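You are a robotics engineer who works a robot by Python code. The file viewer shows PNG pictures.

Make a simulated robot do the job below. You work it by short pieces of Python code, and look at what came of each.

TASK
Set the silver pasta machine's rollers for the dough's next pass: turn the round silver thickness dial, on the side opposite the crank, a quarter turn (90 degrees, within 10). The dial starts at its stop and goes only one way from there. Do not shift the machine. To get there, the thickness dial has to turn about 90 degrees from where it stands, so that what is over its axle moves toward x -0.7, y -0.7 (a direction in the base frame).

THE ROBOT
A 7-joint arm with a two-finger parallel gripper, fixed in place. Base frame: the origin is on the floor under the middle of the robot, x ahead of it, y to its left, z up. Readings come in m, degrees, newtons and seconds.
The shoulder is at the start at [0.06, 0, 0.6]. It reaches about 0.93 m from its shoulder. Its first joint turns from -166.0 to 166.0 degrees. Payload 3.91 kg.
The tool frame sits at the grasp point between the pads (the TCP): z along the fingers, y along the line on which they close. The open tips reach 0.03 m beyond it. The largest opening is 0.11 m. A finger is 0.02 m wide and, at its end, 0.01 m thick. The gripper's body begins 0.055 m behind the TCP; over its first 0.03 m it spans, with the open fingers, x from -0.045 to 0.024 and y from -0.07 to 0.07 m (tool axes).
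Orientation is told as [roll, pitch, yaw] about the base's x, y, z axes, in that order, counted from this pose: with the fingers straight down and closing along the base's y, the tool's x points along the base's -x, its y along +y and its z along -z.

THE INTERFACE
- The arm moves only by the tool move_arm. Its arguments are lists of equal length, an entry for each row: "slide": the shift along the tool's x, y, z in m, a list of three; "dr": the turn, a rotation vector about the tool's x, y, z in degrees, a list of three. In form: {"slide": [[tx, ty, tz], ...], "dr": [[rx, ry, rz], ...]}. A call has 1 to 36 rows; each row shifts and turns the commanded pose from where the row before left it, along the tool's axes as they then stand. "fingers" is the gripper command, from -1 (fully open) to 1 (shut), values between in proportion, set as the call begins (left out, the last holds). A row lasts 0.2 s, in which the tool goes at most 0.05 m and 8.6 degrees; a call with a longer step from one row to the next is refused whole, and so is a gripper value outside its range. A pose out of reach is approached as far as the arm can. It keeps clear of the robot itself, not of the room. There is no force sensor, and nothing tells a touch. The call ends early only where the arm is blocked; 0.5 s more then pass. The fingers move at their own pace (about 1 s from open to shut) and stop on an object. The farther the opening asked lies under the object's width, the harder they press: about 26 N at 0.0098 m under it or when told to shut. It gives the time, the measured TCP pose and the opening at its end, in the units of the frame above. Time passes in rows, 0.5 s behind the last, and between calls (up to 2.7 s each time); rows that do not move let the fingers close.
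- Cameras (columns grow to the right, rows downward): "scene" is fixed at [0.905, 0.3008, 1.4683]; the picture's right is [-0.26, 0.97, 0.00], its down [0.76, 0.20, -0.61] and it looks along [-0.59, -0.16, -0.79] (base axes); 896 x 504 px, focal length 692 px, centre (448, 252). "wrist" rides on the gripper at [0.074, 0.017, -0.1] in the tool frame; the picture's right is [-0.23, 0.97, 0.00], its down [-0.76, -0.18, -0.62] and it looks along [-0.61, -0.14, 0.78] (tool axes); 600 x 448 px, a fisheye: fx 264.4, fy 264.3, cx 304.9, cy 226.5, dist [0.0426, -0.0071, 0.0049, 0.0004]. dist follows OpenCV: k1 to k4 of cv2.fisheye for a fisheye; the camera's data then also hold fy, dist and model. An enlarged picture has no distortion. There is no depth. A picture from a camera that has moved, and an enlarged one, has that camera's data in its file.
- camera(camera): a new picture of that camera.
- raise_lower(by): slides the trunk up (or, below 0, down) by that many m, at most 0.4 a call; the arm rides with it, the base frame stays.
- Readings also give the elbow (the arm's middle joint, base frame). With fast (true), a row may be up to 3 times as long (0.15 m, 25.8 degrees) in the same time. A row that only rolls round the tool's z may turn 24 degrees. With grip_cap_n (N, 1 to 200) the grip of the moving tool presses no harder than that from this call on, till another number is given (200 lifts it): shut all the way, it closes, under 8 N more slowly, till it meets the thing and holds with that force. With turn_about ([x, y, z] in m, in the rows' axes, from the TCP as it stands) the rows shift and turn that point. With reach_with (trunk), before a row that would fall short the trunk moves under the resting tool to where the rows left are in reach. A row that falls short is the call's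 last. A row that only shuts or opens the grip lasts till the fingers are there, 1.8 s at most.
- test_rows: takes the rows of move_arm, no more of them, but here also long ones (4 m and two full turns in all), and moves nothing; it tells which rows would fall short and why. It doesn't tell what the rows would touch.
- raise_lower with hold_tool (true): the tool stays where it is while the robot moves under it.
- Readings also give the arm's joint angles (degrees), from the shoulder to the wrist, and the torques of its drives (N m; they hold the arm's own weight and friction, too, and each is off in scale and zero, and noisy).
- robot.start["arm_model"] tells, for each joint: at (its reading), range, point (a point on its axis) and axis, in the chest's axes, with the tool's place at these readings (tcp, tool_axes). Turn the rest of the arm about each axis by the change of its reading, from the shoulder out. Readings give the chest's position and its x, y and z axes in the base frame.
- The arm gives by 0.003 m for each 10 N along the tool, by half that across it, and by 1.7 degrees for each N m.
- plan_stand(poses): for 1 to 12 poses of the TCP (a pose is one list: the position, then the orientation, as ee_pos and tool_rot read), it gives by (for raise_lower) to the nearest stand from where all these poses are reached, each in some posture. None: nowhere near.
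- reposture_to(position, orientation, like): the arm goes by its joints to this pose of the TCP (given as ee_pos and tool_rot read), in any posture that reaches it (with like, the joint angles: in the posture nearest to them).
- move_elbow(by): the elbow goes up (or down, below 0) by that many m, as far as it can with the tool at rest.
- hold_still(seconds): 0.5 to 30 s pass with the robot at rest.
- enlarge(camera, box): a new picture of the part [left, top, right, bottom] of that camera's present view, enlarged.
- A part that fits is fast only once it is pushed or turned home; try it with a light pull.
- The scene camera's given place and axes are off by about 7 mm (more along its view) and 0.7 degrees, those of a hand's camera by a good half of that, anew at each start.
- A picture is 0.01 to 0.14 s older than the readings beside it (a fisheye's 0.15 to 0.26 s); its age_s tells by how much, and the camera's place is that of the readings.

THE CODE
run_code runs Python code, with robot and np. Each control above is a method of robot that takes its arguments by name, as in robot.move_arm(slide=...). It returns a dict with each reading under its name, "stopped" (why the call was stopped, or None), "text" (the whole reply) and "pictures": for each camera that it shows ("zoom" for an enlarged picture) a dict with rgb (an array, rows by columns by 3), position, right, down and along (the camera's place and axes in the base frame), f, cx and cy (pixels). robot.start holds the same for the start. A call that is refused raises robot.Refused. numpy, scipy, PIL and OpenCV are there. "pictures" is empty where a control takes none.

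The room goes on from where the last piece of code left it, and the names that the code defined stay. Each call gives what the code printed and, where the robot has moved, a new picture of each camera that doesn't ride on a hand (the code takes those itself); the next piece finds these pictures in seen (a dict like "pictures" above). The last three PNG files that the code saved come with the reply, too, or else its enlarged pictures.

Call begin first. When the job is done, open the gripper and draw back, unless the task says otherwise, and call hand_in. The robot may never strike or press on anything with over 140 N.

Request:
begin()

```text
The code runs in /workdir/runs/start0.
time_s: 0.0
ee_pos: [0.2801, 0.1819, 0.9489]
tool_rot: [0.0, -0.1, 0.0]
gripper_width: 0.11
joint angles: [-41.0, -7.9, -1.5, 73.2, -0.1, 114.7, 39.6]
joint torques: [-0.26, -5.27, 0.12, -6.04, 0.03, 0.02, 0.07]
elbow: [0.0484, -0.0139, 0.9751]
trunk travel left (down, up): [-0.155, 0.035]
chest position: [-0.0001, 0.001, 0.5995]
chest axes: [[1.0, 0.0002, -0.0003], [-0.0002, 1.0, -0.0017], [0.0003, 0.0017, 1.0]]
at 0 s; pictures: scene
```

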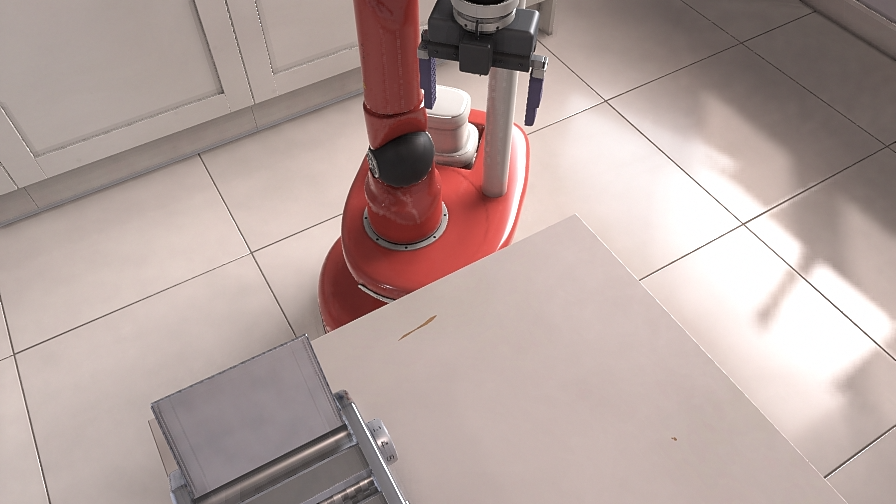

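```python
print({k:v for k,v in robot.start.items() if k not in('pictures',)})
from PIL import Image
r=robot.camera(camera='wrist')
p=r['pictures']['wrist']; print({k:v for k,v in p.items() if k!='rgb'})
Image.fromarray(p['rgb']).save('w.png')
r=robot.enlarge(camera='scene',box=[130,320,450,504])
p=r['pictures']['zoom']; print({k:v for k,v in p.items() if k!='rgb'})
Image.fromarray(p['rgb']).save('z.png')
p=robot.start['pictures']['scene']; print({k:v for k,v in p.items() if k!='rgb'})
```

```text
{'stopped': None, 'text': 'time_s: 0.0\nee_pos: [0.2801, 0.1819, 0.9489]\ntool_rot: [0.0, -0.1, 0.0]\ngripper_width: 0.11\njoint angles: [-41.0, -7.9, -1.5, 73.2, -0.1, 114.7, 39.6]\njoint torques: [-0.26, -5.27, 0.12, -6.04, 0.03, 0.02, 0.07]\nelbow: [0.0484, -0.0139, 0.9751]\ntrunk travel left (down, up): [-0.155, 0.035]\nchest position: [-0.0001, 0.001, 0.5995]\nchest axes: [[1.0, 0.0002, -0.0003], [-0.0002, 1.0, -0.0017], [0.0003, 0.0017, 1.0]]', 'time_s': 0.0, 'ee_pos': [0.2801, 0.1819, 0.9489], 'tool_rot': [0.0, -0.1, 0.0], 'gripper_width': 0.11, 'joint angles': [-41.0, -7.9, -1.5, 73.2, -0.1, 114.7, 39.6], 'joint torques': [-0.26, -5.27, 0.12, -6.04, 0.03, 0.02, 0.07], 'elbow': [0.0484, -0.0139, 0.9751], 'trunk travel left (down, up)': [-0.155, 0.035], 'chest position': [-0.0001, 0.001, 0.5995], 'chest axes': [[1.0, 0.0002, -0.0003], [-0.0002, 1.0, -0.0017], [0.0003, 0.0017, 1.0]], 'arm_model': {'at': [-41.04, -7.91, -1.47, 73.21, -0.14, 114.67, 39.56], 'range': [[-164.0, 164.0], [-84.0, 118.0], [-147.0, 147.0], [2.0, 147.0], [-164.0, 164.0], [-115.0, 115.0], [-172.0, 172.0]], 'point': [[0.0598, -0.0007, -0.1673], [0.0598, -0.001, 0.0002], [0.0481, -0.0113, 0.1115], [0.0498, -0.0115, 0.3763], [0.1152, 0.0421, 0.4571], [0.2799, 0.1777, 0.5556], [0.2799, 0.1779, 0.4856]],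 'axis': [[0.0003, 0.0017, -1.0], [-0.6566, 0.7542, 0.001], [-0.1041, -0.092, 0.9903], [-0.6373, 0.7706, 0.0046], [0.701, 0.5771, 0.419], [-0.6365, 0.7713, 0.0024], [-0.0001, 0.003, -1.0]], 'slides': [False, False, False, False, False, False, False], 'tcp': [0.2799, 0.1783, 0.3506], 'tool_axes': [[-1.0, 0.0005, 0.0001], [0.0005, 1.0, 0.003], [-0.0001, 0.003, -1.0]]}}
{'position': array([0.2059, 0.2   , 1.0488]), 'right': array([ 2.276e-01,  9.738e-01, -3.000e-04]), 'down': array([ 0.7617, -0.1778,  0.623 ]), 'along': array([ 0.6066, -0.1419, -0.7822]), 'f': 264.4, 'cx': 304.9, 'cy': 226.5, 'fy': 264.3, 'dist': array([ 0.0426, -0.0071,  0.0049,  0.0004]), 'model': 'fisheye', 'age_s': 0.185}
{'position': array([0.905 , 0.3008, 1.4683]), 'right': array([-0.2565,  0.9665,  0.    ]), 'down': array([ 0.7647,  0.2029, -0.6117]), 'along': array([-0.5912, -0.1569, -0.7911]), 'f': 1896.5, 'cx': 880.8, 'cy': -186.3, 'age_s': 0.067}
{'position': array([0.905 , 0.3008, 1.4683]), 'right': array([-0.2565,  0.9665,  0.    ]), 'down': array([ 0.7647,  0.2029, -0.6117]), 'along': array([-0.5912, -0.1569, -0.7911]), 'f': 692.4, 'cx': 448.0, 'cy': 252.0, 'age_s': 0.067}
at 0 s; pictures: w.png, z.png
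```

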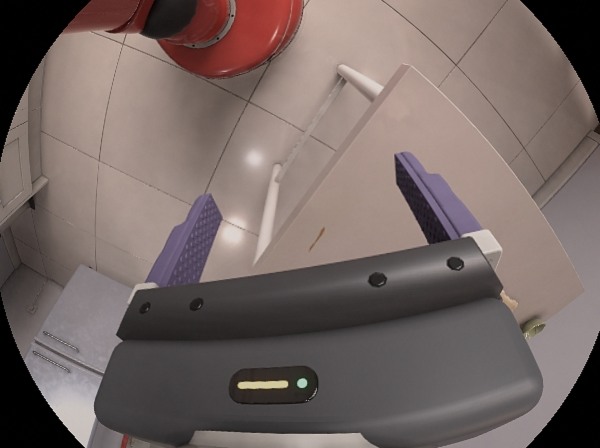

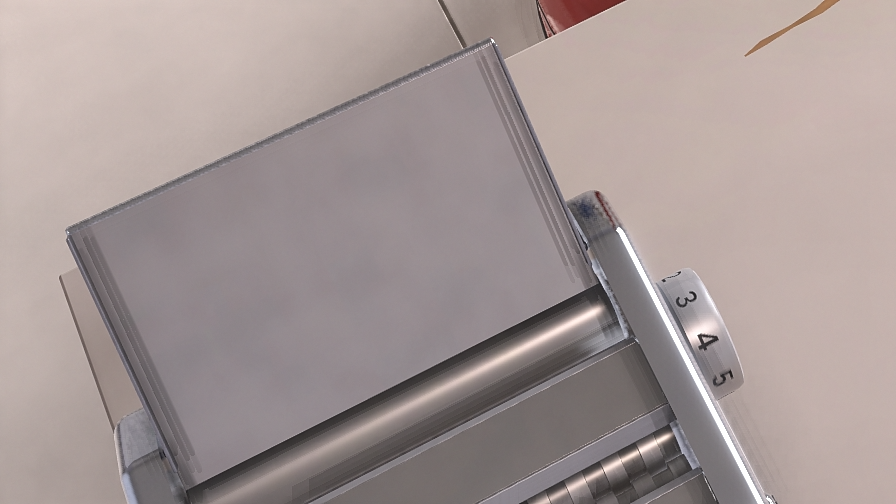

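```python
import cv2
from scipy.spatial.transform import Rotation as Rot
def ray(p,u,v):
    if p.get('model')=='fisheye':
        K=np.array([[p['f'],0,p['cx']],[0,p['fy'],p['cy']],[0,0,1]])
        x,y=cv2.fisheye.undistortPoints(np.array([[[u,v]]],float),K,np.array(p['dist']))[0,0]
    else:
        x=(u-p['cx'])/p['f'];y=(v-p['cy'])/p['f']
    d=np.array(p['along'])+x*np.array(p['right'])+y*np.array(p['down'])
    return np.array(p['position']),d/np.linalg.norm(d)
def proj(p,X):
    d=np.array(X)-np.array(p['position'])
    c=np.array([d@p['right'],d@p['down'],d@p['along']])
    if p.get('model')=='fisheye':
        r=np.hypot(c[0],c[1]);th=np.arctan2(r,c[2]);k=p['dist']
        td=th*(1+k[0]*th**2+k[1]*th**4+k[2]*th**6+k[3]*th**8)
        return np.array([p['cx']+p['f']*td*c[0]/r,p['cy']+p['fy']*td*c[1]/r])
    return np.array([p['cx']+p['f']*c[0]/c[2],p['cy']+p['f']*c[1]/c[2]])
def tri(rays):
    A=np.zeros((3,3));b=np.zeros(3)
    for o,d in rays:
        M=np.eye(3)-np.outer(d,d);A+=M;b+=M@o
    X=np.linalg.solve(A,b)
    return X,[float(np.linalg.norm(np.cross(X-o,d))) for o,d in rays]
def onz(p,u,v,z):
    o,d=ray(p,u,v);return o+d*(z-o[2])/d[2]
S0=robot.start['pictures']['scene']
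W0=robot.camera(camera='wrist')['pictures']['wrist']
np.set_printoptions(precision=4,suppress=True)
print(tri([ray(S0,577,214),ray(W0,405,64)]))
print(tri([ray(S0,399,340),ray(W0,309,250)]))
print(tri([ray(S0,437,315),ray(W0,324,227)]))
for z in (0.7,0.75,0.8,0.85,0.9):
    print(z,onz(S0,385,440,z),onz(S0,342,392,z),onz(S0,405,500,z),onz(S0,307,335,z),onz(S0,152,404,z))
```

```text
(array([0.2447, 0.3106, 0.7325]), [0.002013877237578707, 0.002013877237578606])
(array([0.5021, 0.1348, 0.7321]), [0.002983869211141932, 0.0029838692111419348])
(array([0.457 , 0.1694, 0.7352]), [0.0017513001947898207, 0.001751300194789842])
0.7 [0.6159 0.1485 0.7   ] [0.5713 0.0792 0.7   ] [0.6758 0.1911 0.7   ] [0.5074 0.008  0.7   ] [ 0.6446 -0.1355  0.7   ]
0.75 [0.6347 0.1584 0.75  ] [0.593  0.0936 0.75  ] [0.6907 0.1982 0.75  ] [0.5333 0.0271 0.75  ] [ 0.6615 -0.1071  0.75  ]
0.8 [0.6535 0.1683 0.8   ] [0.6147 0.1081 0.8   ] [0.7056 0.2054 0.8   ] [0.5592 0.0461 0.8   ] [ 0.6785 -0.0787  0.8   ]
0.85 [0.6723 0.1782 0.85  ] [0.6365 0.1225 0.85  ] [0.7205 0.2125 0.85  ] [0.5851 0.0652 0.85  ] [ 0.6954 -0.0503  0.85  ]
0.9 [0.6911 0.1881 0.9   ] [0.6582 0.1369 0.9   ] [0.7355 0.2197 0.9   ] [0.6109 0.0842 0.9   ] [ 0.7124 -0.0219  0.9   ]
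at 0 s; pictures: none, as the robot has not moved
```

```python
from scipy.optimize import least_squares
AM=robot.start['arm_model']
R0=np.diag([-1.,1,-1])
def rpy2R(rpy): return Rot.from_euler('xyz',rpy,degrees=True).as_matrix()@R0
def R2rpy(R): return Rot.from_matrix(R@R0.T).as_euler('xyz',degrees=True)
CH=np.array(robot.start['chest position']);CA=np.array(robot.start['chest axes']).T
def fk(q,ch=None):
    ch=CH if ch is None else ch
    R=np.eye(3);t=np.zeros(3);pts=[]
    for i in range(7):
        a=np.array(AM['axis'][i]);a/=np.linalg.norm(a);p=np.array(AM['point'][i])
        pts.append(R@p+t)
        Ri=Rot.from_rotvec(a*np.radians(q[i]-AM['at'][i])).as_matrix()
        t=R@(p-Ri@p)+t;R=R@Ri
    tcp=R@np.array(AM['tcp'])+t;Rt=R@np.array(AM['tool_axes']).T
    return CA@tcp+ch,CA@Rt,np.array(pts)@CA.T+ch
print(fk(AM['at']))
rng=np.array(AM['range'])
def ik(P,R,q0,w=0.0003,ch=None):
    def f(q):
        p,r,_=fk(q,ch)
        return np.r_[(p-P)*10,Rot.from_matrix(r@R.T).as_rotvec()*3,w*(q-q0)*0.1]
    s=least_squares(f,np.clip(q0,rng[:,0]+1,rng[:,1]-1),bounds=(rng[:,0],rng[:,1]))
    return s.x,np.linalg.norm(s.fun[:6])
def Rdial(roll,tilt=0,az=-46):
    z=np.array([np.cos(np.radians(az))*np.cos(np.radians(tilt)),np.sin(np.radians(az))*np.cos(np.radians(tilt)),-np.sin(np.radians(tilt))])
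    x=np.array([0,0,1.]);x=x-z*(x@z);x/=np.linalg.norm(x)
    R=np.c_[x,np.cross(z,x),z]
    return R@Rot.from_euler('z',roll,degrees=True).as_matrix()
rs=np.random.RandomState(0)
for k in range(25):
    q0=np.array(AM['at']) if k==0 else rs.uniform(rng[:,0],rng[:,1])
    q,e=ik(np.array([0.66,0.17,0.82]),Rdial(0),q0)
    if e<0.01:
        pts=fk(q)[2];print(q.round(0),'elbow',pts[3].round(2),'wr',pts[5].round(2))
```

```text
(array([0.2799, 0.18  , 0.9497]), array([[-1.    ,  0.0003, -0.0004],
       [ 0.0003,  1.    ,  0.0013],
       [ 0.0004,  0.0013, -1.    ]]), array([[ 0.0596,  0.    ,  0.4322],
       [ 0.0597,  0.    ,  0.5997],
       [ 0.048 , -0.0101,  0.711 ],
       [ 0.0498, -0.0099,  0.9758],
       [ 0.1152,  0.0439,  1.0565],
       [ 0.2799,  0.1797,  1.1547],
       [ 0.2799,  0.1798,  1.0847]]))
[-45.  31. -15.  80. -87.  76. -69.] elbow [0.22 0.15 0.9 ] wr [0.52 0.32 0.82]
[-28.  30.  11.  80. -98.  85. -70.] elbow [0.25 0.11 0.9 ] wr [0.52 0.32 0.82]
[  -6.   95.  134.   80.  -40. -115.   42.] elbow [0.43 0.07 0.6 ] wr [0.52 0.32 0.82]
[118. -36. 137.  80. 107. -64. 109.] elbow [0.2  0.2  0.89] wr [0.52 0.32 0.82]
[ -76.   68.  -97.   80.   -9.   40. -106.] elbow [0.18 0.33 0.75] wr [0.52 0.32 0.82]
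[104. -54. 101.  80. 139. -46.  94.] elbow [0.17 0.29 0.82] wr [0.52 0.32 0.82]
[ 109.  -84.   62.   80. -148.  -44.   47.] elbow [0.21 0.34 0.66] wr [0.52 0.32 0.82]
[ -13.  100.  147.   80.  -54. -108.   35.] elbow [0.42 0.11 0.56] wr [0.52 0.32 0.82]
[ 109.  -84.   62.   80. -148.  -44.   47.] elbow [0.21 0.34 0.66] wr [0.52 0.32 0.82]
[124. -33. 147.  80. 101. -69. 110.] elbow [0.21 0.18 0.89] wr [0.52 0.32 0.82]
[ 104.  -72.   78.   80.    2.   39. -113.] elbow [0.18 0.33 0.72] wr [0.52 0.32 0.82]
[104. -58.  95.  80. -31.  43. -91.] elbow [0.17 0.3  0.79] wr [0.52 0.32 0.82]
[ 109.  -84.   62.   80.   32.   44. -133.] elbow [0.21 0.34 0.66] wr [0.52 0.32 0.82]
[-30.  30.   7.  80.  84. -84. 110.] elbow [0.25 0.12 0.9 ] wr [0.52 0.32 0.82]
[105. -51. 104.  80. 135. -48.  97.] elbow [0.17 0.28 0.83] wr [0.52 0.32 0.82]
[106. -50. 107.  80. 132. -49.  98.] elbow [0.17 0.27 0.83] wr [0.52 0.32 0.82]
[-68.  40. -55.  80. -66.  59. -74.] elbow [0.19 0.23 0.87] wr [0.52 0.32 0.82]
[ 109.  -84.   62.   80.   32.   44. -133.] elbow [0.21 0.34 0.66] wr [0.52 0.32 0.82]
[124. -33. 147.  80. 101. -69. 110.] elbow [0.21 0.18 0.89] wr [0.52 0.32 0.82]
[  -6.   95.  134.   80.  -40. -115.   42.] elbow [0.43 0.07 0.6 ] wr [0.52 0.32 0.82]
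[ -76.   67.  -97.   80.  -10.   40. -105.] elbow [0.18 0.33 0.75] wr [0.52 0.32 0.82]
at 0 s; pictures: none, as the robot has not moved
```

```python
state={'r':robot.start}
def pose(r=None):
    r=r or state['r']; return np.array(r['ee_pos']),rpy2R(r['tool_rot'])
def rows_to(P,R,step=0.03,astep=6,frm=None):
    p0,r0=frm or pose()
    rv=Rot.from_matrix(r0.T@R).as_rotvec()
    n=int(max(1,np.ceil(np.linalg.norm(P-p0)/step),np.ceil(np.degrees(np.linalg.norm(rv))/astep)))
    sl=[];dr=[];r=r0
    for i in range(n):
        sl.append((r.T@(P-p0)/n).tolist());dr.append((np.degrees(rv)/n).tolist())
        r=r@Rot.from_rotvec(rv/n).as_matrix()
    return sl,dr
def show(r):
    print('t',r['time_s'],'pos',r['ee_pos'],'rot',r['tool_rot'],'w',r['gripper_width'],'stopped',r['stopped']);print(' q',r['joint angles'],'tau',r['joint torques'],'elbow',r['elbow'])
def go(P,R,step=0.03,astep=6,**kw):
    sl,dr=rows_to(np.array(P),R,step,astep)
    r=robot.move_arm(slide=sl,dr=dr,**kw);state['r']=r;show(r);return r
def wr(name='w.png'):
    p=robot.camera(camera='wrist')['pictures']['wrist'];Image.fromarray(p['rgb']).save(name);return p
def zoom(cam,box,name):
    p=robot.enlarge(camera=cam,box=[int(b) for b in box])['pictures']['zoom'];Image.fromarray(p['rgb']).save(name);return p
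Pv=np.array([0.53,0.30,0.95]);Rv=Rdial(0,15)
sl,dr=rows_to(Pv,Rv)
print(len(sl));print(robot.test_rows(slide=sl,dr=dr)['text'])
p0,r0=pose();rv=Rot.from_matrix(r0.T@Rv).as_rotvec();q=np.array(AM['at'])
for s in np.linspace(0,1,11):
    q,e=ik(p0+(Pv-p0)*s,r0@Rot.from_rotvec(rv*s).as_matrix(),q,w=0.003);print(q.round(0),round(e,3),fk(q)[2][5].round(2))
```

```text
24
would fall short: row 1, 2, 3, 4, 5, 6, 7, 8, 9, 10, 11, 12, 13, 14, 15, 16, 17, 18, 19, 20, 21, 22, 23, 24 (row 1: joint 6 at its end (1 is at the shoulder); short by 0.008 m and 4.0 degrees; another posture of the arm reaches the last pose; with reach_with the robot looks for a place from which the rows are in reach)
[-41.  -8.  -1.  73.  -0. 114.  40.] 0.0 [0.28 0.18 1.15]
[ 27.  -7.  59.  72.  -0. 115.  20.] 0.25 [0.3  0.22 1.13]
[ 64. -16.  85.  70.   0. 115.  -3.] 0.439 [0.32 0.25 1.12]
[ 77. -27.  85.  67.  -0. 115. -27.] 0.513 [0.34 0.29 1.1 ]
[ 86. -36.  83.  61.  -0. 115. -49.] 0.472 [0.36 0.33 1.09]
[ 93. -43.  82.  54.  -0. 115. -67.] 0.347 [0.37 0.37 1.07]
[ 99. -47.  82.  45.  -0. 115. -81.] 0.178 [0.38 0.4  1.06]
[106. -49.  86.  34.  -1. 115. -93.] 0.0 [0.4  0.43 1.06]
[ 103.  -51.   87.   39.   -5.  104. -102.] 0.0 [0.39 0.44 1.04]
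[ 100.  -51.   88.   44.   -8.   93. -111.] 0.0 [0.39 0.45 1.02]
[  97.  -50.   90.   50.  -11.   80. -119.] 0.0 [0.39 0.44 1.  ]
at 0 s; pictures: scene
```

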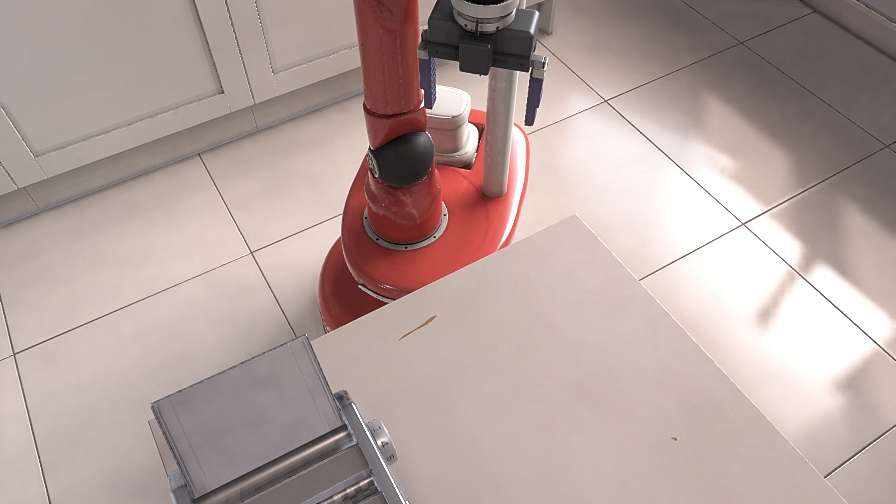

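```python
qv,e=ik(Pv,Rv,np.array([-45,10,-15,80,-87,76,-69.]),w=0.003);print(qv,e)
q0=np.array(AM['at'])
for s in np.linspace(0,1,11):
    p,r,pts=fk(q0+(qv-q0)*s);print(p.round(3),r[:,2].round(2),pts[3].round(2),pts[5].round(2))
```

```text
[-55.8623  30.0347  -5.639   49.9423 -73.4831  99.7579 -97.966 ] 0.00032432676544178943
[0.28 0.18 0.95] [-0.  0. -1.] [ 0.05 -0.01  0.98] [0.28 0.18 1.15]
[0.314 0.185 0.944] [ 0.07 -0.09 -0.99] [0.07 0.01 0.98] [0.3  0.2  1.15]
[0.346 0.19  0.939] [ 0.15 -0.18 -0.97] [0.09 0.02 0.97] [0.32 0.23 1.14]
[0.378 0.197 0.935] [ 0.23 -0.28 -0.93] [0.1  0.04 0.97] [0.33 0.25 1.13]
[0.407 0.205 0.933] [ 0.3  -0.37 -0.88] [0.12 0.06 0.97] [0.35 0.28 1.11]
[0.434 0.214 0.933] [ 0.37 -0.45 -0.81] [0.13 0.08 0.96] [0.36 0.31 1.1 ]
[0.459 0.226 0.934] [ 0.44 -0.53 -0.73] [0.15 0.1  0.95] [0.37 0.33 1.08]
[0.482 0.24  0.937] [ 0.51 -0.59 -0.63] [0.16 0.12 0.94] [0.38 0.36 1.07]
[0.501 0.257 0.941] [ 0.57 -0.64 -0.51] [0.17 0.14 0.93] [0.38 0.39 1.05]
[0.517 0.277 0.945] [ 0.62 -0.68 -0.39] [0.18 0.16 0.92] [0.39 0.42 1.03]
[0.53 0.3  0.95] [ 0.67 -0.69 -0.26] [0.19 0.18 0.9 ] [0.39 0.44 1.  ]
at 0 s; pictures: none, as the robot has not moved
```

```python
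r=robot.reposture_to(position=Pv.tolist(),orientation=R2rpy(Rv).tolist(),like=qv.tolist());state['r']=r;show(r);print(r['text'])
W1=wr('w1.png');print({k:v for k,v in W1.items() if k!='rgb'})
```

```text
Traceback (most recent call last):
  File "code6", line 2, in <module>
    r=robot.reposture_to(position=Pv.tolist(),orientation=R2rpy(Rv).tolist(),like=qv.tolist());state['r']=r;show(r);print(r['text'])
Refused: it found no way there; nothing moved
at 0 s; pictures: scene
```

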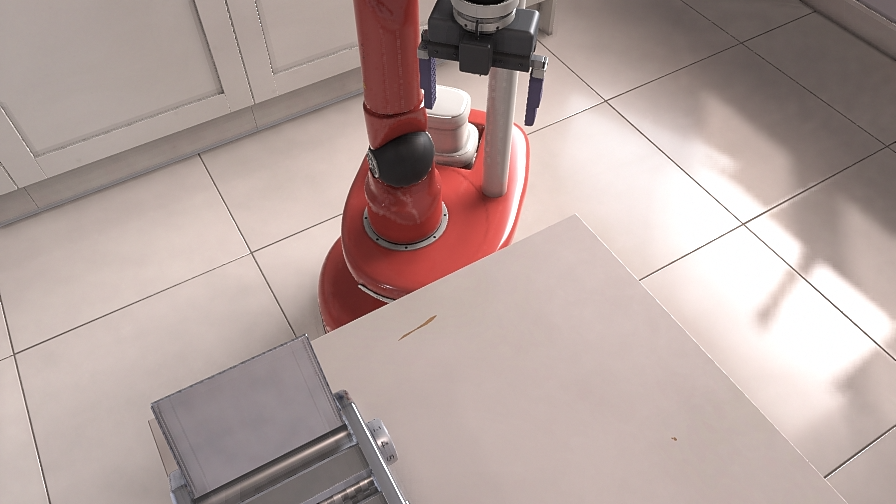

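```python
def rows_path(poses,frm=None):
    p,r=frm or pose();sl=[];dr=[]
    for P,R in poses:
        sl.append((r.T@(P-p)).tolist());dr.append(Rot.from_matrix(r.T@R).as_rotvec(degrees=True).tolist());p,r=P,R
    return sl,dr
path=[fk(q0+(qv-q0)*s)[:2] for s in np.linspace(0,1,25)[1:]]
sl,dr=rows_path(path)
print(np.linalg.norm(sl,axis=1).max(),np.linalg.norm(dr,axis=1).max())
print(robot.test_rows(slide=sl,dr=dr)['text'])
print(robot.plan_stand(poses=[Pv.tolist()+R2rpy(Rv).tolist()])['text'])
print(robot.plan_stand(poses=[[0.66,0.17,0.82]+R2rpy(Rdial(a)).tolist() for a in (-45,0,45)])['text'])
```

```text
0.014452289027331736 6.796549871670344
every row is in reach
by: 0.0
solution.py:74: UserWarning: Gimbal lock detected. Setting third angle to zero since it is not possible to uniquely determine all angles.
by: 0.0
at 0 s; pictures: scene
```

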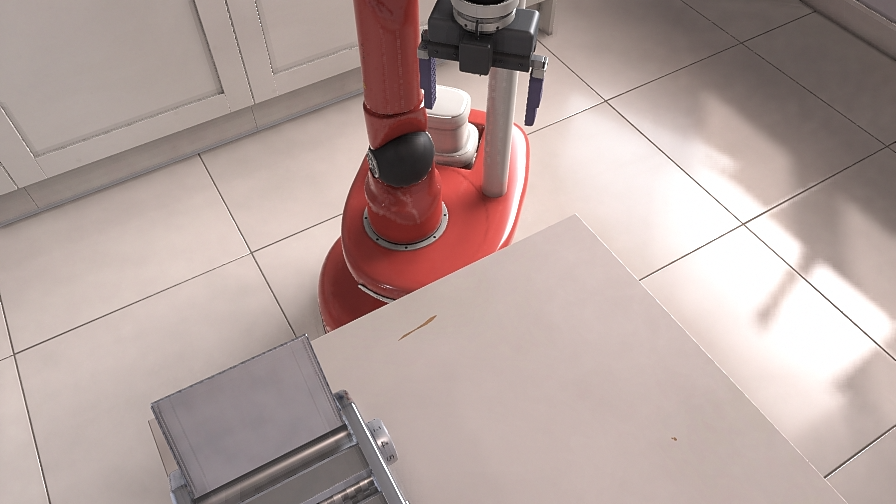

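```python
r=robot.move_arm(slide=sl,dr=dr);state['r']=r;show(r)
W1=wr('w1.png');print({k:v for k,v in W1.items() if k!='rgb'})
```

```text
t 5.3 pos [0.5312, 0.2989, 0.95] rot [-0.2, 74.9, 133.6] w 0.11 stopped None
 q [-52.0, 29.3, 1.7, 50.7, -77.1, 101.6, -97.1] tau [-0.44, -17.99, -0.78, -6.11, -1.14, -0.25, 0.07] elbow [0.191, 0.1701, 0.9133]
{'position': array([0.464 , 0.3421, 1.0461]), 'right': array([-0.7438, -0.6312, -0.2198]), 'down': array([-0.4256,  0.7008, -0.5724]), 'along': array([ 0.5153, -0.3322, -0.7899]), 'f': 264.4, 'cx': 304.9, 'cy': 226.5, 'fy': 264.3, 'dist': array([ 0.0426, -0.0071,  0.0049,  0.0004]), 'model': 'fisheye', 'age_s': 0.196}
at 5 s; pictures: scene, w1.png
```

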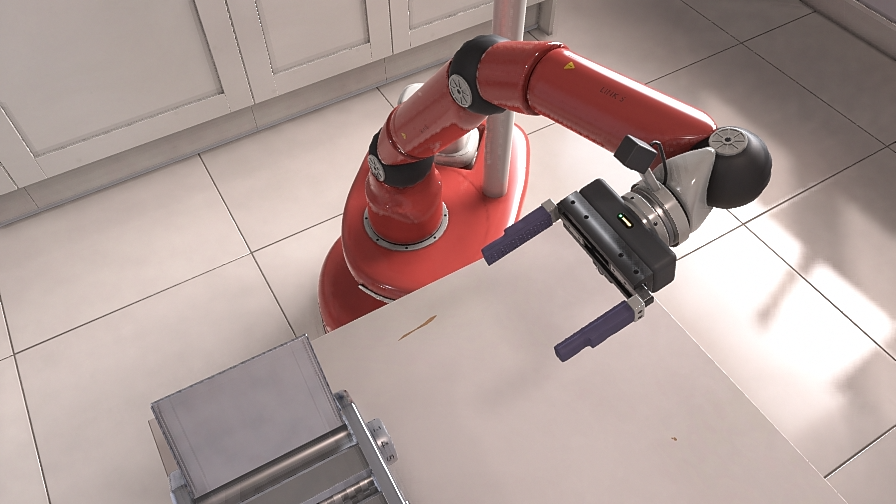

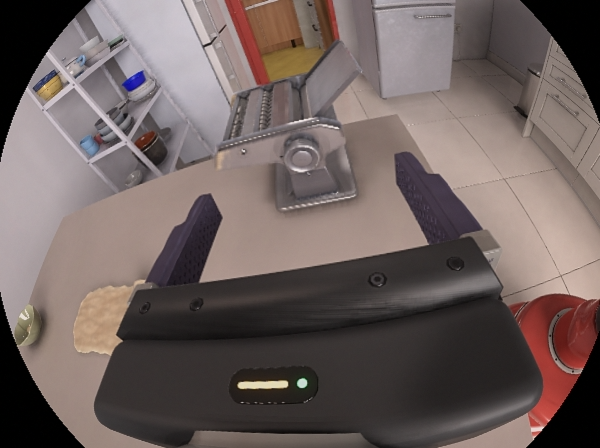

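```python
Z1=zoom('wrist',[205,70,385,215],'z1.png');print({k:v for k,v in Z1.items() if k!='rgb'},Z1['rgb'].shape)
ZS=zoom('scene',[310,385,460,475],'zs.png');print({k:v for k,v in ZS.items() if k!='rgb'},ZS['rgb'].shape)
```

```text
{'position': array([0.464 , 0.3421, 1.0461]), 'right': array([-0.7438, -0.6312, -0.2198]), 'down': array([-0.4256,  0.7008, -0.5724]), 'along': array([ 0.5153, -0.3322, -0.7899]), 'f': 757.6, 'cx': 335.5, 'cy': 579.5, 'age_s': 0.196} (600, 600, 3)
{'position': array([0.905 , 0.3008, 1.4683]), 'right': array([-0.2565,  0.9665,  0.    ]), 'down': array([ 0.7647,  0.2029, -0.6117]), 'along': array([-0.5912, -0.1569, -0.7911]), 'f': 3877.2, 'cx': 800.8, 'cy': -744.8, 'age_s': 0.079} (504, 896, 3)
at 5 s; pictures: z1.png, zs.png
```

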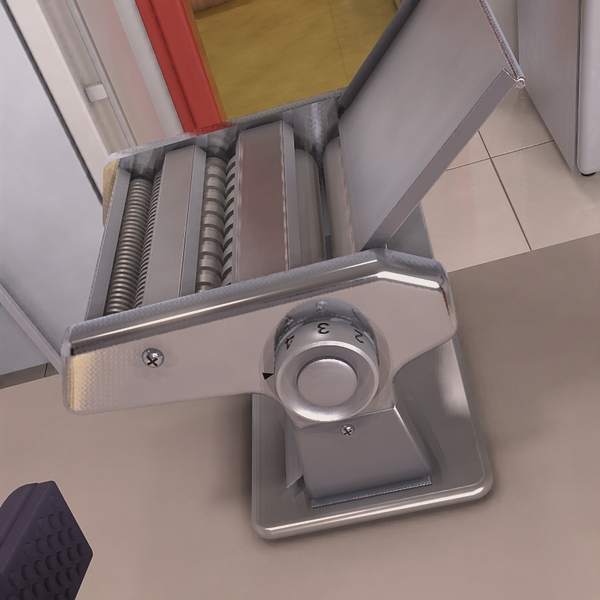

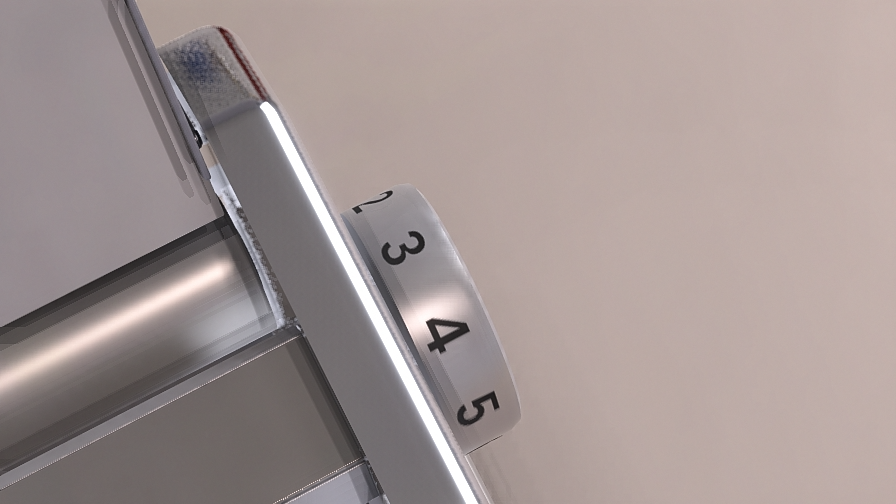

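```python
print('3',tri([ray(Z1,323,329),ray(ZS,403,248)]))
print('4',tri([ray(Z1,289,341),ray(ZS,447,335)]))
print('tray',tri([ray(Z1,519,82),ray(S0,307,335)]))
for uv in [(262,538),(490,492),(313,505),(430,484)]: print(onz(Z1,*uv,0.738))
r=go([0.56,0.27,0.875],Rdial(0,5))
W2=wr('w2.png')
c=proj(W2,[0.66,0.17,0.83]);print(c)
Z2=zoom('wrist',[c[0]-90,c[1]-90,c[0]+90,c[1]+90],'z2.png')
```

```text
3 (array([0.6695, 0.171 , 0.8625]), [0.0007459861443568111, 0.0007459861443568166])
4 (array([0.6807, 0.1817, 0.8602]), [0.00014405760667430845, 0.00014405760667415095])
tray (array([0.6243, 0.0943, 0.9243]), [0.0008894498515521369, 0.0008894498515521733])
[0.7193 0.2128 0.738 ]
[0.6295 0.1249 0.738 ]
[0.7095 0.1801 0.738 ]
[0.6609 0.1357 0.738 ]
t 7.0 pos [0.5578, 0.2693, 0.8742] rot [1.8, 85.1, 135.8] w 0.11 stopped None
 q [-50.3, 26.0, -1.4, 74.5, -83.5, 93.8, -79.0] tau [-0.17, -17.22, -0.54, -7.24, -1.12, 0.23, 0.0] elbow [0.186, 0.1503, 0.9186]
[308.012  155.5144]
at 7 s; pictures: scene, w2.png, z2.png
```

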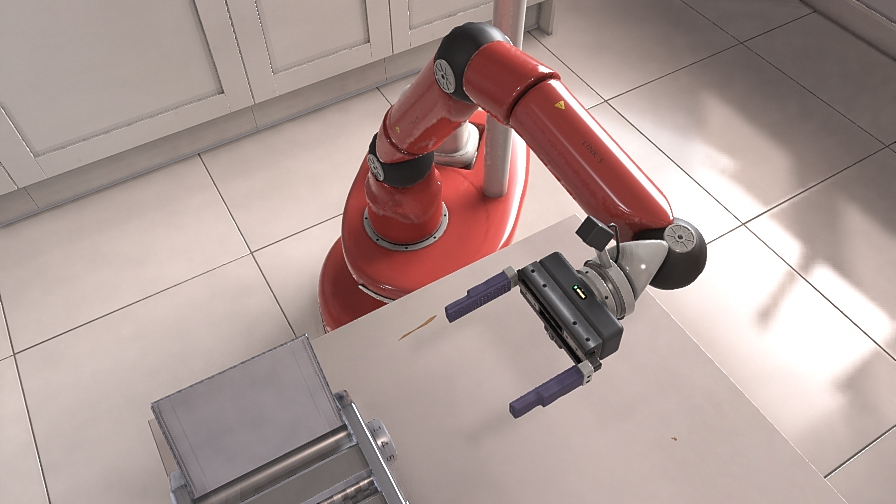

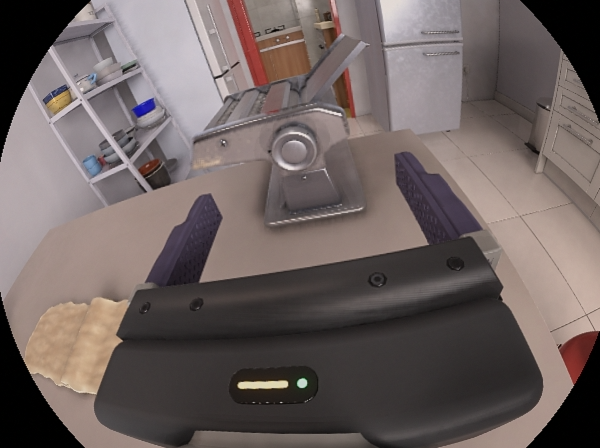

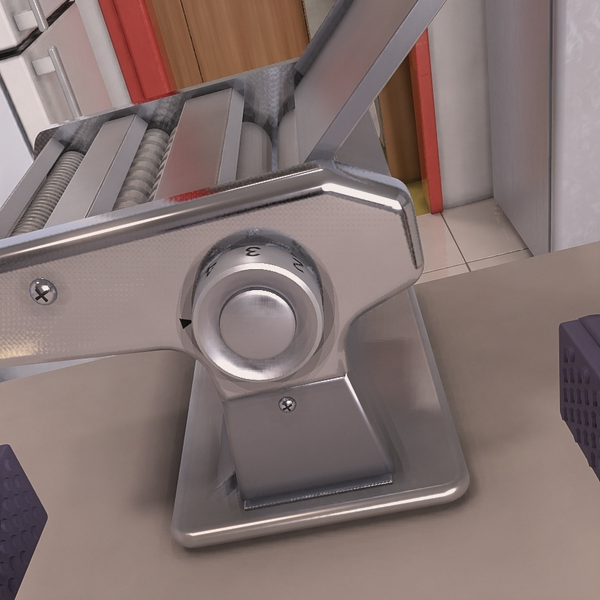

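```python
print('A',tri([ray(Z1,153,357),ray(Z2,42,291)]))
print('B',tri([ray(Z1,347,430),ray(Z2,287,404)]))
C,_=tri([ray(Z1,327,383),ray(Z2,257,321)]);print('C',C,_)
print('P',tri([ray(Z1,274,375),ray(Z2,192,323)]))
r=go([0.58,0.25,0.86],Rdial(45,0))
W3=wr('w3.png');c=proj(W3,C)
Z3=zoom('wrist',[c[0]-100,c[1]-100,c[0]+100,c[1]+100],'z3.png')
r=go([0.58,0.25,0.86],Rdial(-45,0))
W4=wr('w4.png');c=proj(W4,C)
Z4=zoom('wrist',[c[0]-100,c[1]-100,c[0]+100,c[1]+100],'z4.png')
```

```text
A (array([0.7349, 0.2152, 0.8581]), [0.0006470781796780044, 0.0006470781796779071])
B (array([0.6883, 0.1594, 0.7868]), [0.00033649033507476784, 0.00033649033507466934])
C [0.6717 0.1761 0.8368] [5.633986499118562e-05, 5.633986499111894e-05]
P (array([0.703 , 0.1803, 0.8327]), [0.0008082135543697617, 0.0008082135543698266])
t 9.0 pos [0.5816, 0.2496, 0.8606] rot [-90.2, 45.0, 44.0] w 0.11 stopped None
 q [-49.2, 26.7, -4.4, 78.8, -87.9, 90.6, -29.3] tau [-0.45, -17.84, -0.82, -7.12, -1.12, 0.4, -0.02] elbow [0.1945, 0.1518, 0.9188]
t 12.7 pos [0.579, 0.2503, 0.8599] rot [89.8, 44.9, -136.3] w 0.11 stopped None
 q [-49.1, 26.7, -4.0, 78.7, -87.7, 91.1, -119.6] tau [0.02, -17.33, -1.13, -7.25, -1.2, 0.26, 0.1] elbow [0.1945, 0.1518, 0.9188]
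at 13 s; pictures: scene, z3.png, w4.png, z4.png
```

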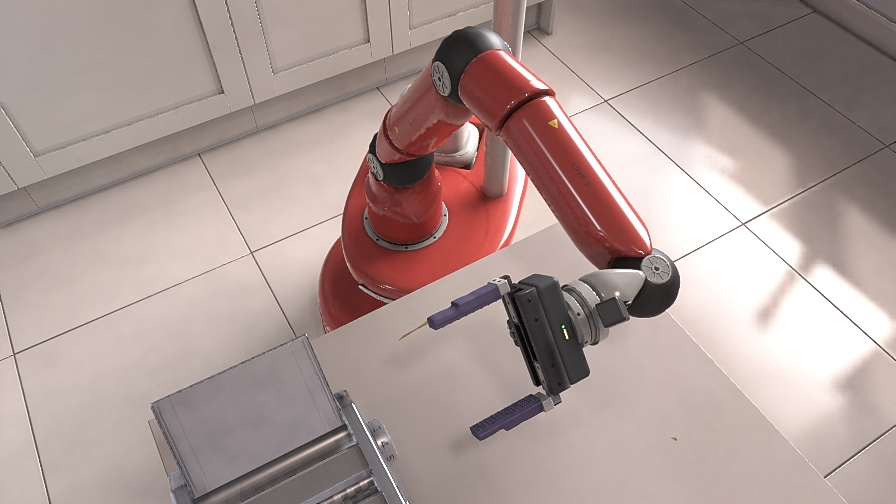

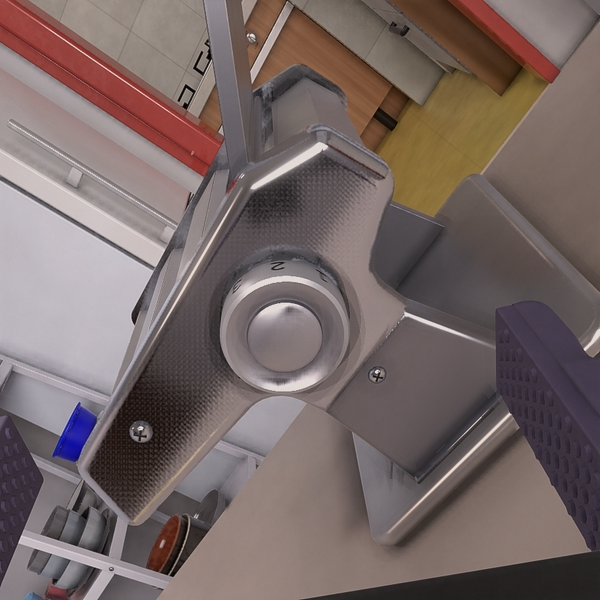

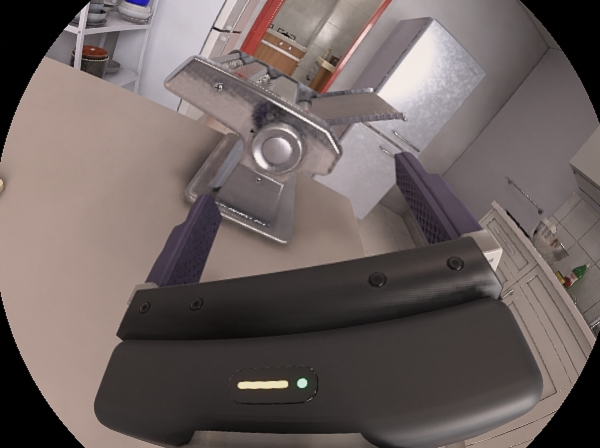

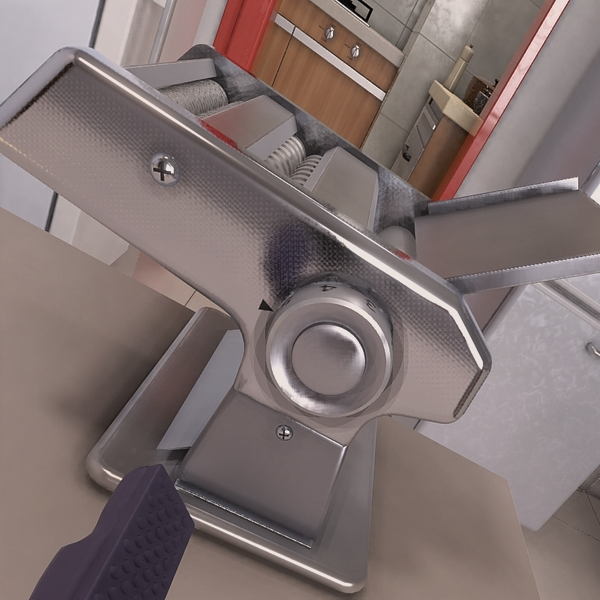

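```python
views={'1':Z1,'2':Z2,'3':Z3,'4':Z4}
obs={'A':{'1':(153,357),'2':(42,291),'3':(141,432),'4':(164,169)},
'B':{'1':(347,430),'2':(287,404),'3':(377,374),'4':(284,432)},
'C':{'1':(327,383),'2':(257,321),'3':(284,337),'4':(328,359)},
'P':{'1':(274,375),'2':(192,323),'4':(270,311)},
'L':{'1':(313,505),'2':(245,508),'3':(419,481),'4':(177,485)},
'R':{'1':(430,484),'2':(392,481),'4':(313,546)},
'n3':{'1':(323,329),'2':(253,252)},
}
for k,o in obs.items(): print(k,tri([ray(views[v],*uv) for v,uv in o.items()]))
def corr(p,x):
    M=np.c_[p['right'],p['down'],p['along']];M2=M@Rot.from_rotvec(x[3:6]).as_matrix()
    q=dict(p);q['position']=p['position']+M@x[:3];q['right'],q['down'],q['along']=M2.T;return q
def bundle():
    ks=list(obs);X0=np.concatenate([tri([ray(views[v],*uv) for v,uv in obs[k].items()])[0] for k in ks])
    def f(x):
        res=[x[:3]/0.003,x[3:6]/np.radians(0.35)]
        for i,k in enumerate(ks):
            for v,uv in obs[k].items(): res.append((proj(corr(views[v],x),x[6+3*i:9+3*i])-uv)/2.0)
        return np.concatenate(res)
    s=least_squares(f,np.r_[np.zeros(6),X0],x_scale=0.001)
    return s.x[:6],{k:s.x[6+3*i:9+3*i] for i,k in enumerate(ks)},s
xc,PT,s=bundle();print(xc,PT,np.abs(s.fun[6:]*2).max(),np.std(s.fun[6:]*2))
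d=PT['L']-PT['R'];print('az',np.degrees(np.arctan2(d[1],d[0])))
for z in (Z1,Z2,Z3,Z4): print(z['right'],z['f'],z['cx'],z['cy'])
```

```text
A (array([0.7281, 0.2176, 0.8612]), [0.001349043372088903, 0.0012995811611356634, 0.00204236509574383, 0.002783578993787643])
B (array([0.6765, 0.1685, 0.7978]), [0.0018295677079602037, 0.0014339813557406598, 0.0014182945186309792, 0.002016247106485085])
C (array([0.6673, 0.1793, 0.8396]), [0.0011468215408937722, 0.00035239309140303054, 0.001229166419365373, 0.0021773070400247637])
P (array([0.6978, 0.183 , 0.8355]), [0.0012223149795029926, 0.0014393277656132737, 0.0016642245644945752])
L (array([0.6932, 0.1913, 0.7549]), [0.0026434598498087107, 0.002087608411466087, 0.0011069396780433974, 0.002309194097071694])
R (array([0.648 , 0.1481, 0.7544]), [0.0021299635449069506, 0.0015789037880520804, 0.001449798818235069])
n3 (array([0.6769, 0.1658, 0.8559]), [1.8460610983104956e-05, 1.8460610983013866e-05])
[ 0.0028 -0.0039 -0.0022 -0.002  -0.002   0.0012] {'A': array([0.7337, 0.2122, 0.8615]), 'B': array([0.6815, 0.1609, 0.7953]), 'C': array([0.6718, 0.172 , 0.8388]), 'P': array([0.6998, 0.1788, 0.8374]), 'L': array([0.6992, 0.1844, 0.7506]), 'R': array([0.6507, 0.1416, 0.7526]), 'n3': array([0.6752, 0.1629, 0.8591])} 3.522486067098555 1.297625514398388
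az 41.437610613184205
[-0.7438 -0.6312 -0.2198] 757.6 335.5 579.5
[-0.7141 -0.6631 -0.2248] 752.7 288.7 542.5
[-0.3754 -0.3702 -0.8497] 665.5 256.5 502.2
[-0.6105 -0.5885  0.53  ] 634.4 397.7 546.7
at 13 s; pictures: none, as the robot has not moved
```

```python
def az(a,b): d=b-a;return np.degrees(np.arctan2(d[1],d[0]))
print('table near edge',az(onz(S0,577,214,.733),onz(S0,310,341,.733)),'side',az(onz(S0,577,214,.733),onz(S0,848,503,.733)))
print('tray edge',az(onz(S0,307,335,.924),onz(S0,152,404,.924)))
print('highlight',az(onz(ZS,267,105,.875),onz(ZS,478,500,.875)))
C=PT['C'];AZ=-46.5
def nvec(a): return -np.array([np.cos(np.radians(a)),np.sin(np.radians(a)),0])
n=nvec(AZ)
r=go(C+0.065*n,Rdial(-45,0,AZ),step=0.015)
def look(name,h=55,X=None):
    W=wr('w.png');c=proj(corr(W,xc),C if X is None else X)
    return zoom('wrist',[c[0]-h,c[1]-h,c[0]+h,c[1]+h],name),W
Z5,W5=look('z5.png',75);P5=pose()
r=go(C+0.065*n,Rdial(45,0,AZ))
Z6,W6=look('z6.png',75);P6=pose()
r=go(C+0.065*n,Rdial(0,0,AZ))
Z7,W7=look('z7.png',75);P7=pose()
import os;os.remove('w.png')
```

```text
table near edge -44.76608719536675 side 45.67068045979897
tray edge -46.31218081566073
highlight 44.90563971555538
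t 14.0 pos [0.6271, 0.2189, 0.8394] rot [89.9, 45.1, -136.3] w 0.11 stopped None
 q [-44.4, 29.5, -5.6, 77.7, -88.5, 85.0, -117.6] tau [-0.46, -18.43, -1.26, -6.98, -1.22, 0.25, 0.11] elbow [0.2179, 0.1494, 0.907]
t 17.4 pos [0.6265, 0.2198, 0.8401] rot [-90.2, 45.2, 43.4] w 0.11 stopped None
 q [-45.3, 29.9, -6.8, 77.3, -88.1, 85.0, -27.8] tau [-0.58, -17.69, -1.41, -6.9, -1.19, 0.41, 0.01] elbow [0.217, 0.1525, 0.9067]
t 19.4 pos [0.6265, 0.2185, 0.8379] rot [-24.9, 89.7, 108.4] w 0.11 stopped None
 q [-45.1, 29.8, -6.7, 77.4, -87.7, 85.0, -72.6] tau [0.26, -18.56, -0.88, -7.26, -1.11, 0.24, 0.08] elbow [0.2175, 0.1491, 0.907]
at 19 s; pictures: scene, z5.png, z6.png, z7.png
```

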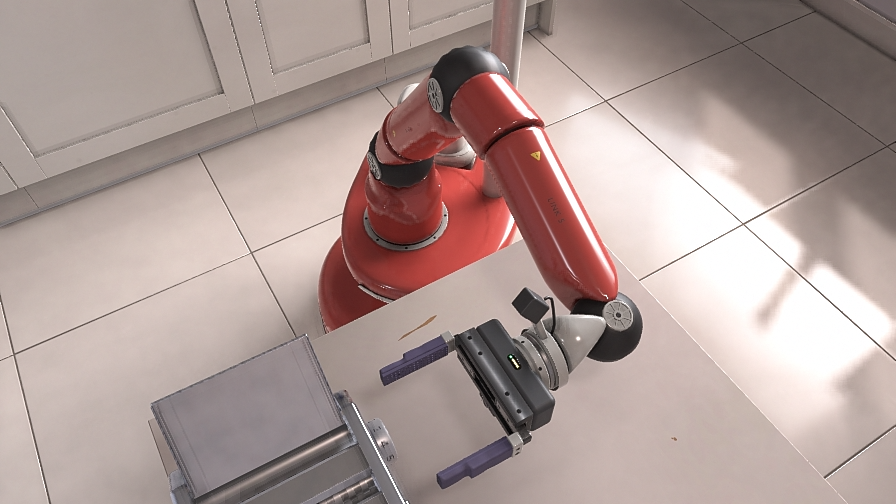

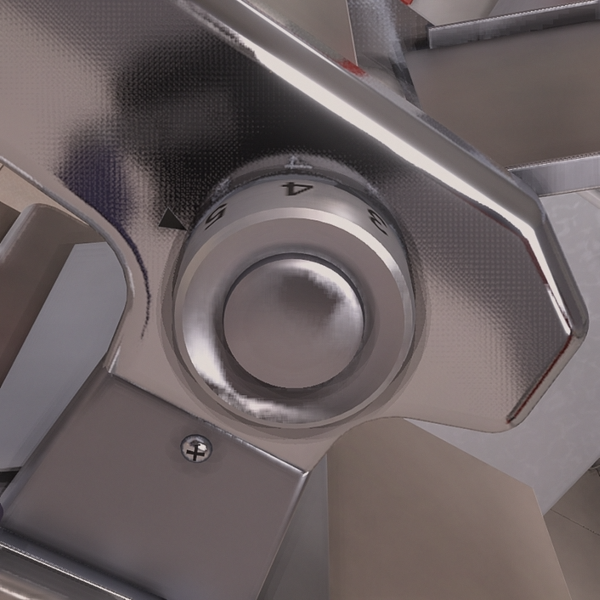

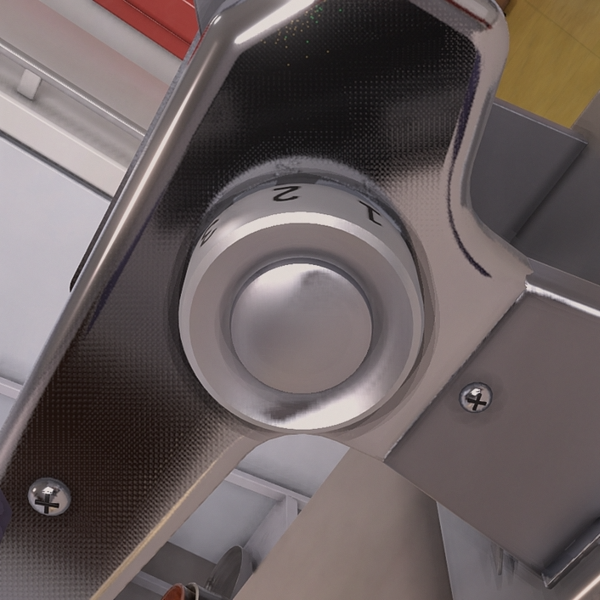

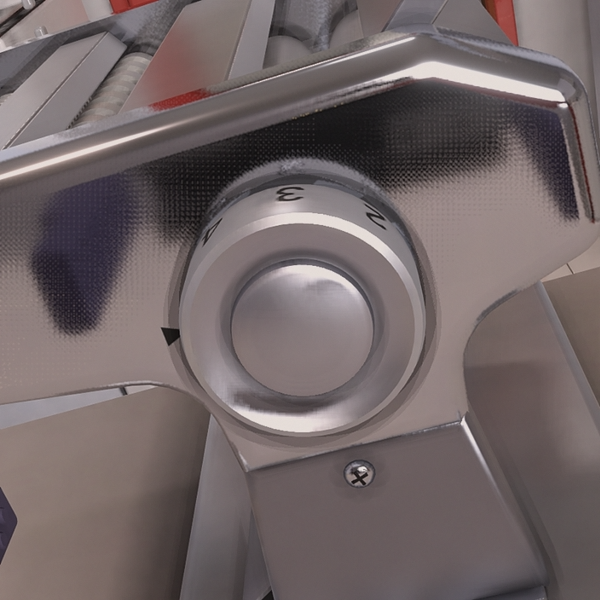

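```python
views.update({'5':Z5,'6':Z6,'7':Z7})
obs['A']['6']=(49,497)
obs['B'].update({'5':(196,448),'6':(476,397),'7':(359,473)})
obs['C'].update({'5':(294,322.5),'6':(301.5,328.5),'7':(302.5,330)})
obs['P'].update({'5':(185,229),'7':(181,335)})
obs['n3'].update({'7':(290,193),'5':(378,221)})
obs['n4']={'1':(289,341),'5':(298,188),'4':(329,288)}
obs['n2']={'3':(278,266),'6':(286,193),'7':(375,218),'2':(298,265)}
obs['legL']={'5':(108,372),'6':(386,459),'7':(247,471),'2':(224,401)}
obs['legR']={'5':(307,474),'6':(527,288),'7':(465,420),'2':(347,375),'4':(346,447)}
rim={'7':[(181,325),(300,211),(426,320),(303,432)],'6':[(179,322),(300,210),(425,320),(300,431)],'5':[(174,318),(295,208),(416,315),(295,427)],
'1':[(276,381),(327,340),(379,378),(328,421)],'2':[(193,322),(257,263),(323,320),(258,380)],'4':[(266,355),(330,297),(393,358),(328,417)]}
def bundle2():
    ks=list(obs);vs=list(views);X0=np.concatenate([tri([ray(corr(views[v],xc),*uv) for v,uv in obs[k].items()])[0] for k in ks])
    nk=len(ks)
    def cams(x): return {v:corr(corr(views[v],x[:6]),x[11+3*nk+6*j:17+3*nk+6*j]) for j,v in enumerate(vs)}
    def f(x):
        res=[x[:3]/0.003,x[3:6]/np.radians(0.35)]
        cs=cams(x)
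        e=x[11+3*nk:].reshape(-1,6);res+= [(e[:,:3]/0.0005).ravel(),(e[:,3:]/np.radians(0.12)).ravel()]
        for i,k in enumerate(ks):
            for v,uv in obs[k].items(): res.append((proj(cs[v],x[11+3*i:14+3*i])-uv)/1.5)
        nn=nvec(x[10]);res.append([(x[10]+45.5)/1.0])
        for v,l in rim.items():
            for uv in l:
                o,d=ray(cs[v],*uv);X=o+d*((x[6:9]-o)@nn)/(d@nn);res.append([(np.linalg.norm(X-x[6:9])-x[9])/0.0004])
        return np.concatenate(res)
    s=least_squares(f,np.r_[xc,C,0.023,-46,X0,np.zeros(6*len(vs))],x_scale='jac')
    return s.x,{k:s.x[11+3*i:14+3*i] for i,k in enumerate(ks)},s,cams(s.x)
x,PT,s,CS=bundle2();print(x[:6],'rim',x[6:9],x[9],x[10],'rms',np.std(s.fun))
xc=x[:6];D=x[6:9].copy();AZ=x[10];n=nvec(AZ);tt=np.cross([0,0,1],n)
for k,v in PT.items(): print(k,v,'n,t,z mm',np.round(1000*np.array([(v-D)@n,(v-D)@tt,v[2]-D[2]]),1))
print(az(PT['R'],PT['L']),az(PT['legR'],PT['legL']))
# overlay finger tips, for a check of the camera correction
p,R=P7
im=W7['rgb'].copy();im=cv2.resize(im,None,fx=2,fy=2,interpolation=cv2.INTER_CUBIC)
for sy in(-1,1):
  for sx in(-1,1):
    for zz in (0.03,):
      X=p+R@np.array([sx*0.01,sy*0.055,zz])
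      for cam,col in((W7,(255,0,0)),(corr(W7,xc),(0,255,0))):
        u=proj(cam,X)*2+.5;cv2.circle(im,(int(u[0]),int(u[1])),2,col,-1)
Image.fromarray(im[150:650,250:1050]).save('ov.png')
```

```text
[ 0.0031 -0.003  -0.0026 -0.0113 -0.0039 -0.0011] rim [0.6669 0.1774 0.8387] 0.02189433225602016 -45.99115049214301 rms 0.8269682974681827
A [0.7272 0.217  0.8617] n,t,z mm [-13.5 -70.9  23. ]
B [0.6765 0.1667 0.7964] n,t,z mm [-14.4   0.6 -42.4]
C [0.668  0.1769 0.8386] n,t,z mm [-1.1 -0.4 -0.1]
P [0.6915 0.1871 0.8397] n,t,z mm [-10.1 -24.4   0.9]
L [0.6936 0.1901 0.7527] n,t,z mm [ -9.4 -28.  -86. ]
R [0.6461 0.1486 0.7553] n,t,z mm [ -6.3  35.  -83.5]
n3 [0.6684 0.1712 0.8613] n,t,z mm [-5.5  3.3 22.5]
n4 [0.6799 0.1802 0.8582] n,t,z mm [ -7.1 -11.3  19.4]
n2 [0.6627 0.1583 0.8519] n,t,z mm [-10.8  16.3  13.1]
legL [0.6948 0.1821 0.8023] n,t,z mm [-16.1 -23.3 -36.5]
legR [0.6592 0.1494 0.8031] n,t,z mm [-14.8  25.  -35.6]
41.12353565497926 42.53345396901951
at 19 s; pictures: ov.png
```

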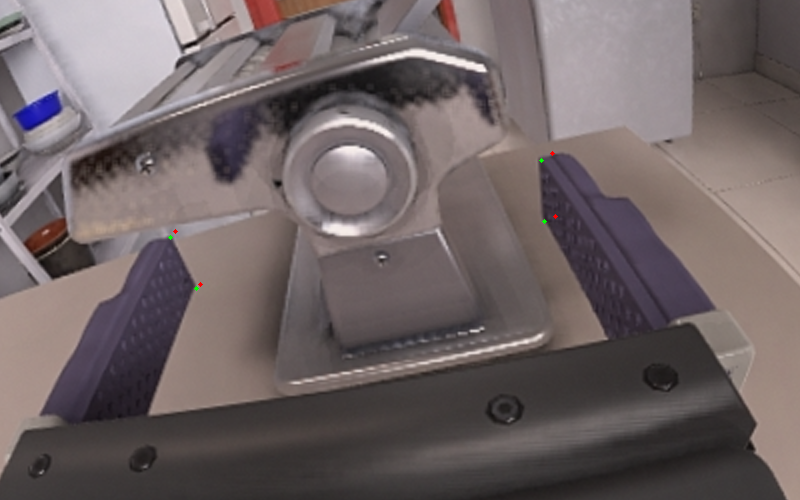

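```python
def fing(w): return 1-2*w/0.11
C=D.copy()
r=go(D+0.038*n,Rdial(0,0,AZ),step=0.006,fingers=fing(0.058))
r=robot.hold_still(seconds=0.6);state['r']=r;show(r)
Z8,W8=look('z8.png',85);P8=pose();os.remove('w.png')
ZS8=zoom('scene',[320,380,500,481],'zs8.png')
```

```text
t 20.6 pos [0.6418, 0.2044, 0.8388] rot [-177.5, 89.6, -43.6] w 0.0574 stopped None
 q [-43.5, 30.1, -7.4, 77.3, -88.8, 82.5, -72.4] tau [-0.32, -18.57, -1.48, -7.28, -1.2, 0.32, 0.12] elbow [0.2221, 0.1491, 0.9067]
t 21.2 pos [0.6416, 0.2045, 0.8391] rot [-174.0, 89.6, -40.1] w 0.0574 stopped None
 q [-43.5, 30.1, -7.4, 77.3, -88.8, 82.5, -72.4] tau [-0.31, -18.67, -1.03, -7.12, -1.1, 0.34, 0.09] elbow [0.2221, 0.1491, 0.9067]
at 21 s; pictures: scene, z8.png, zs8.png
```

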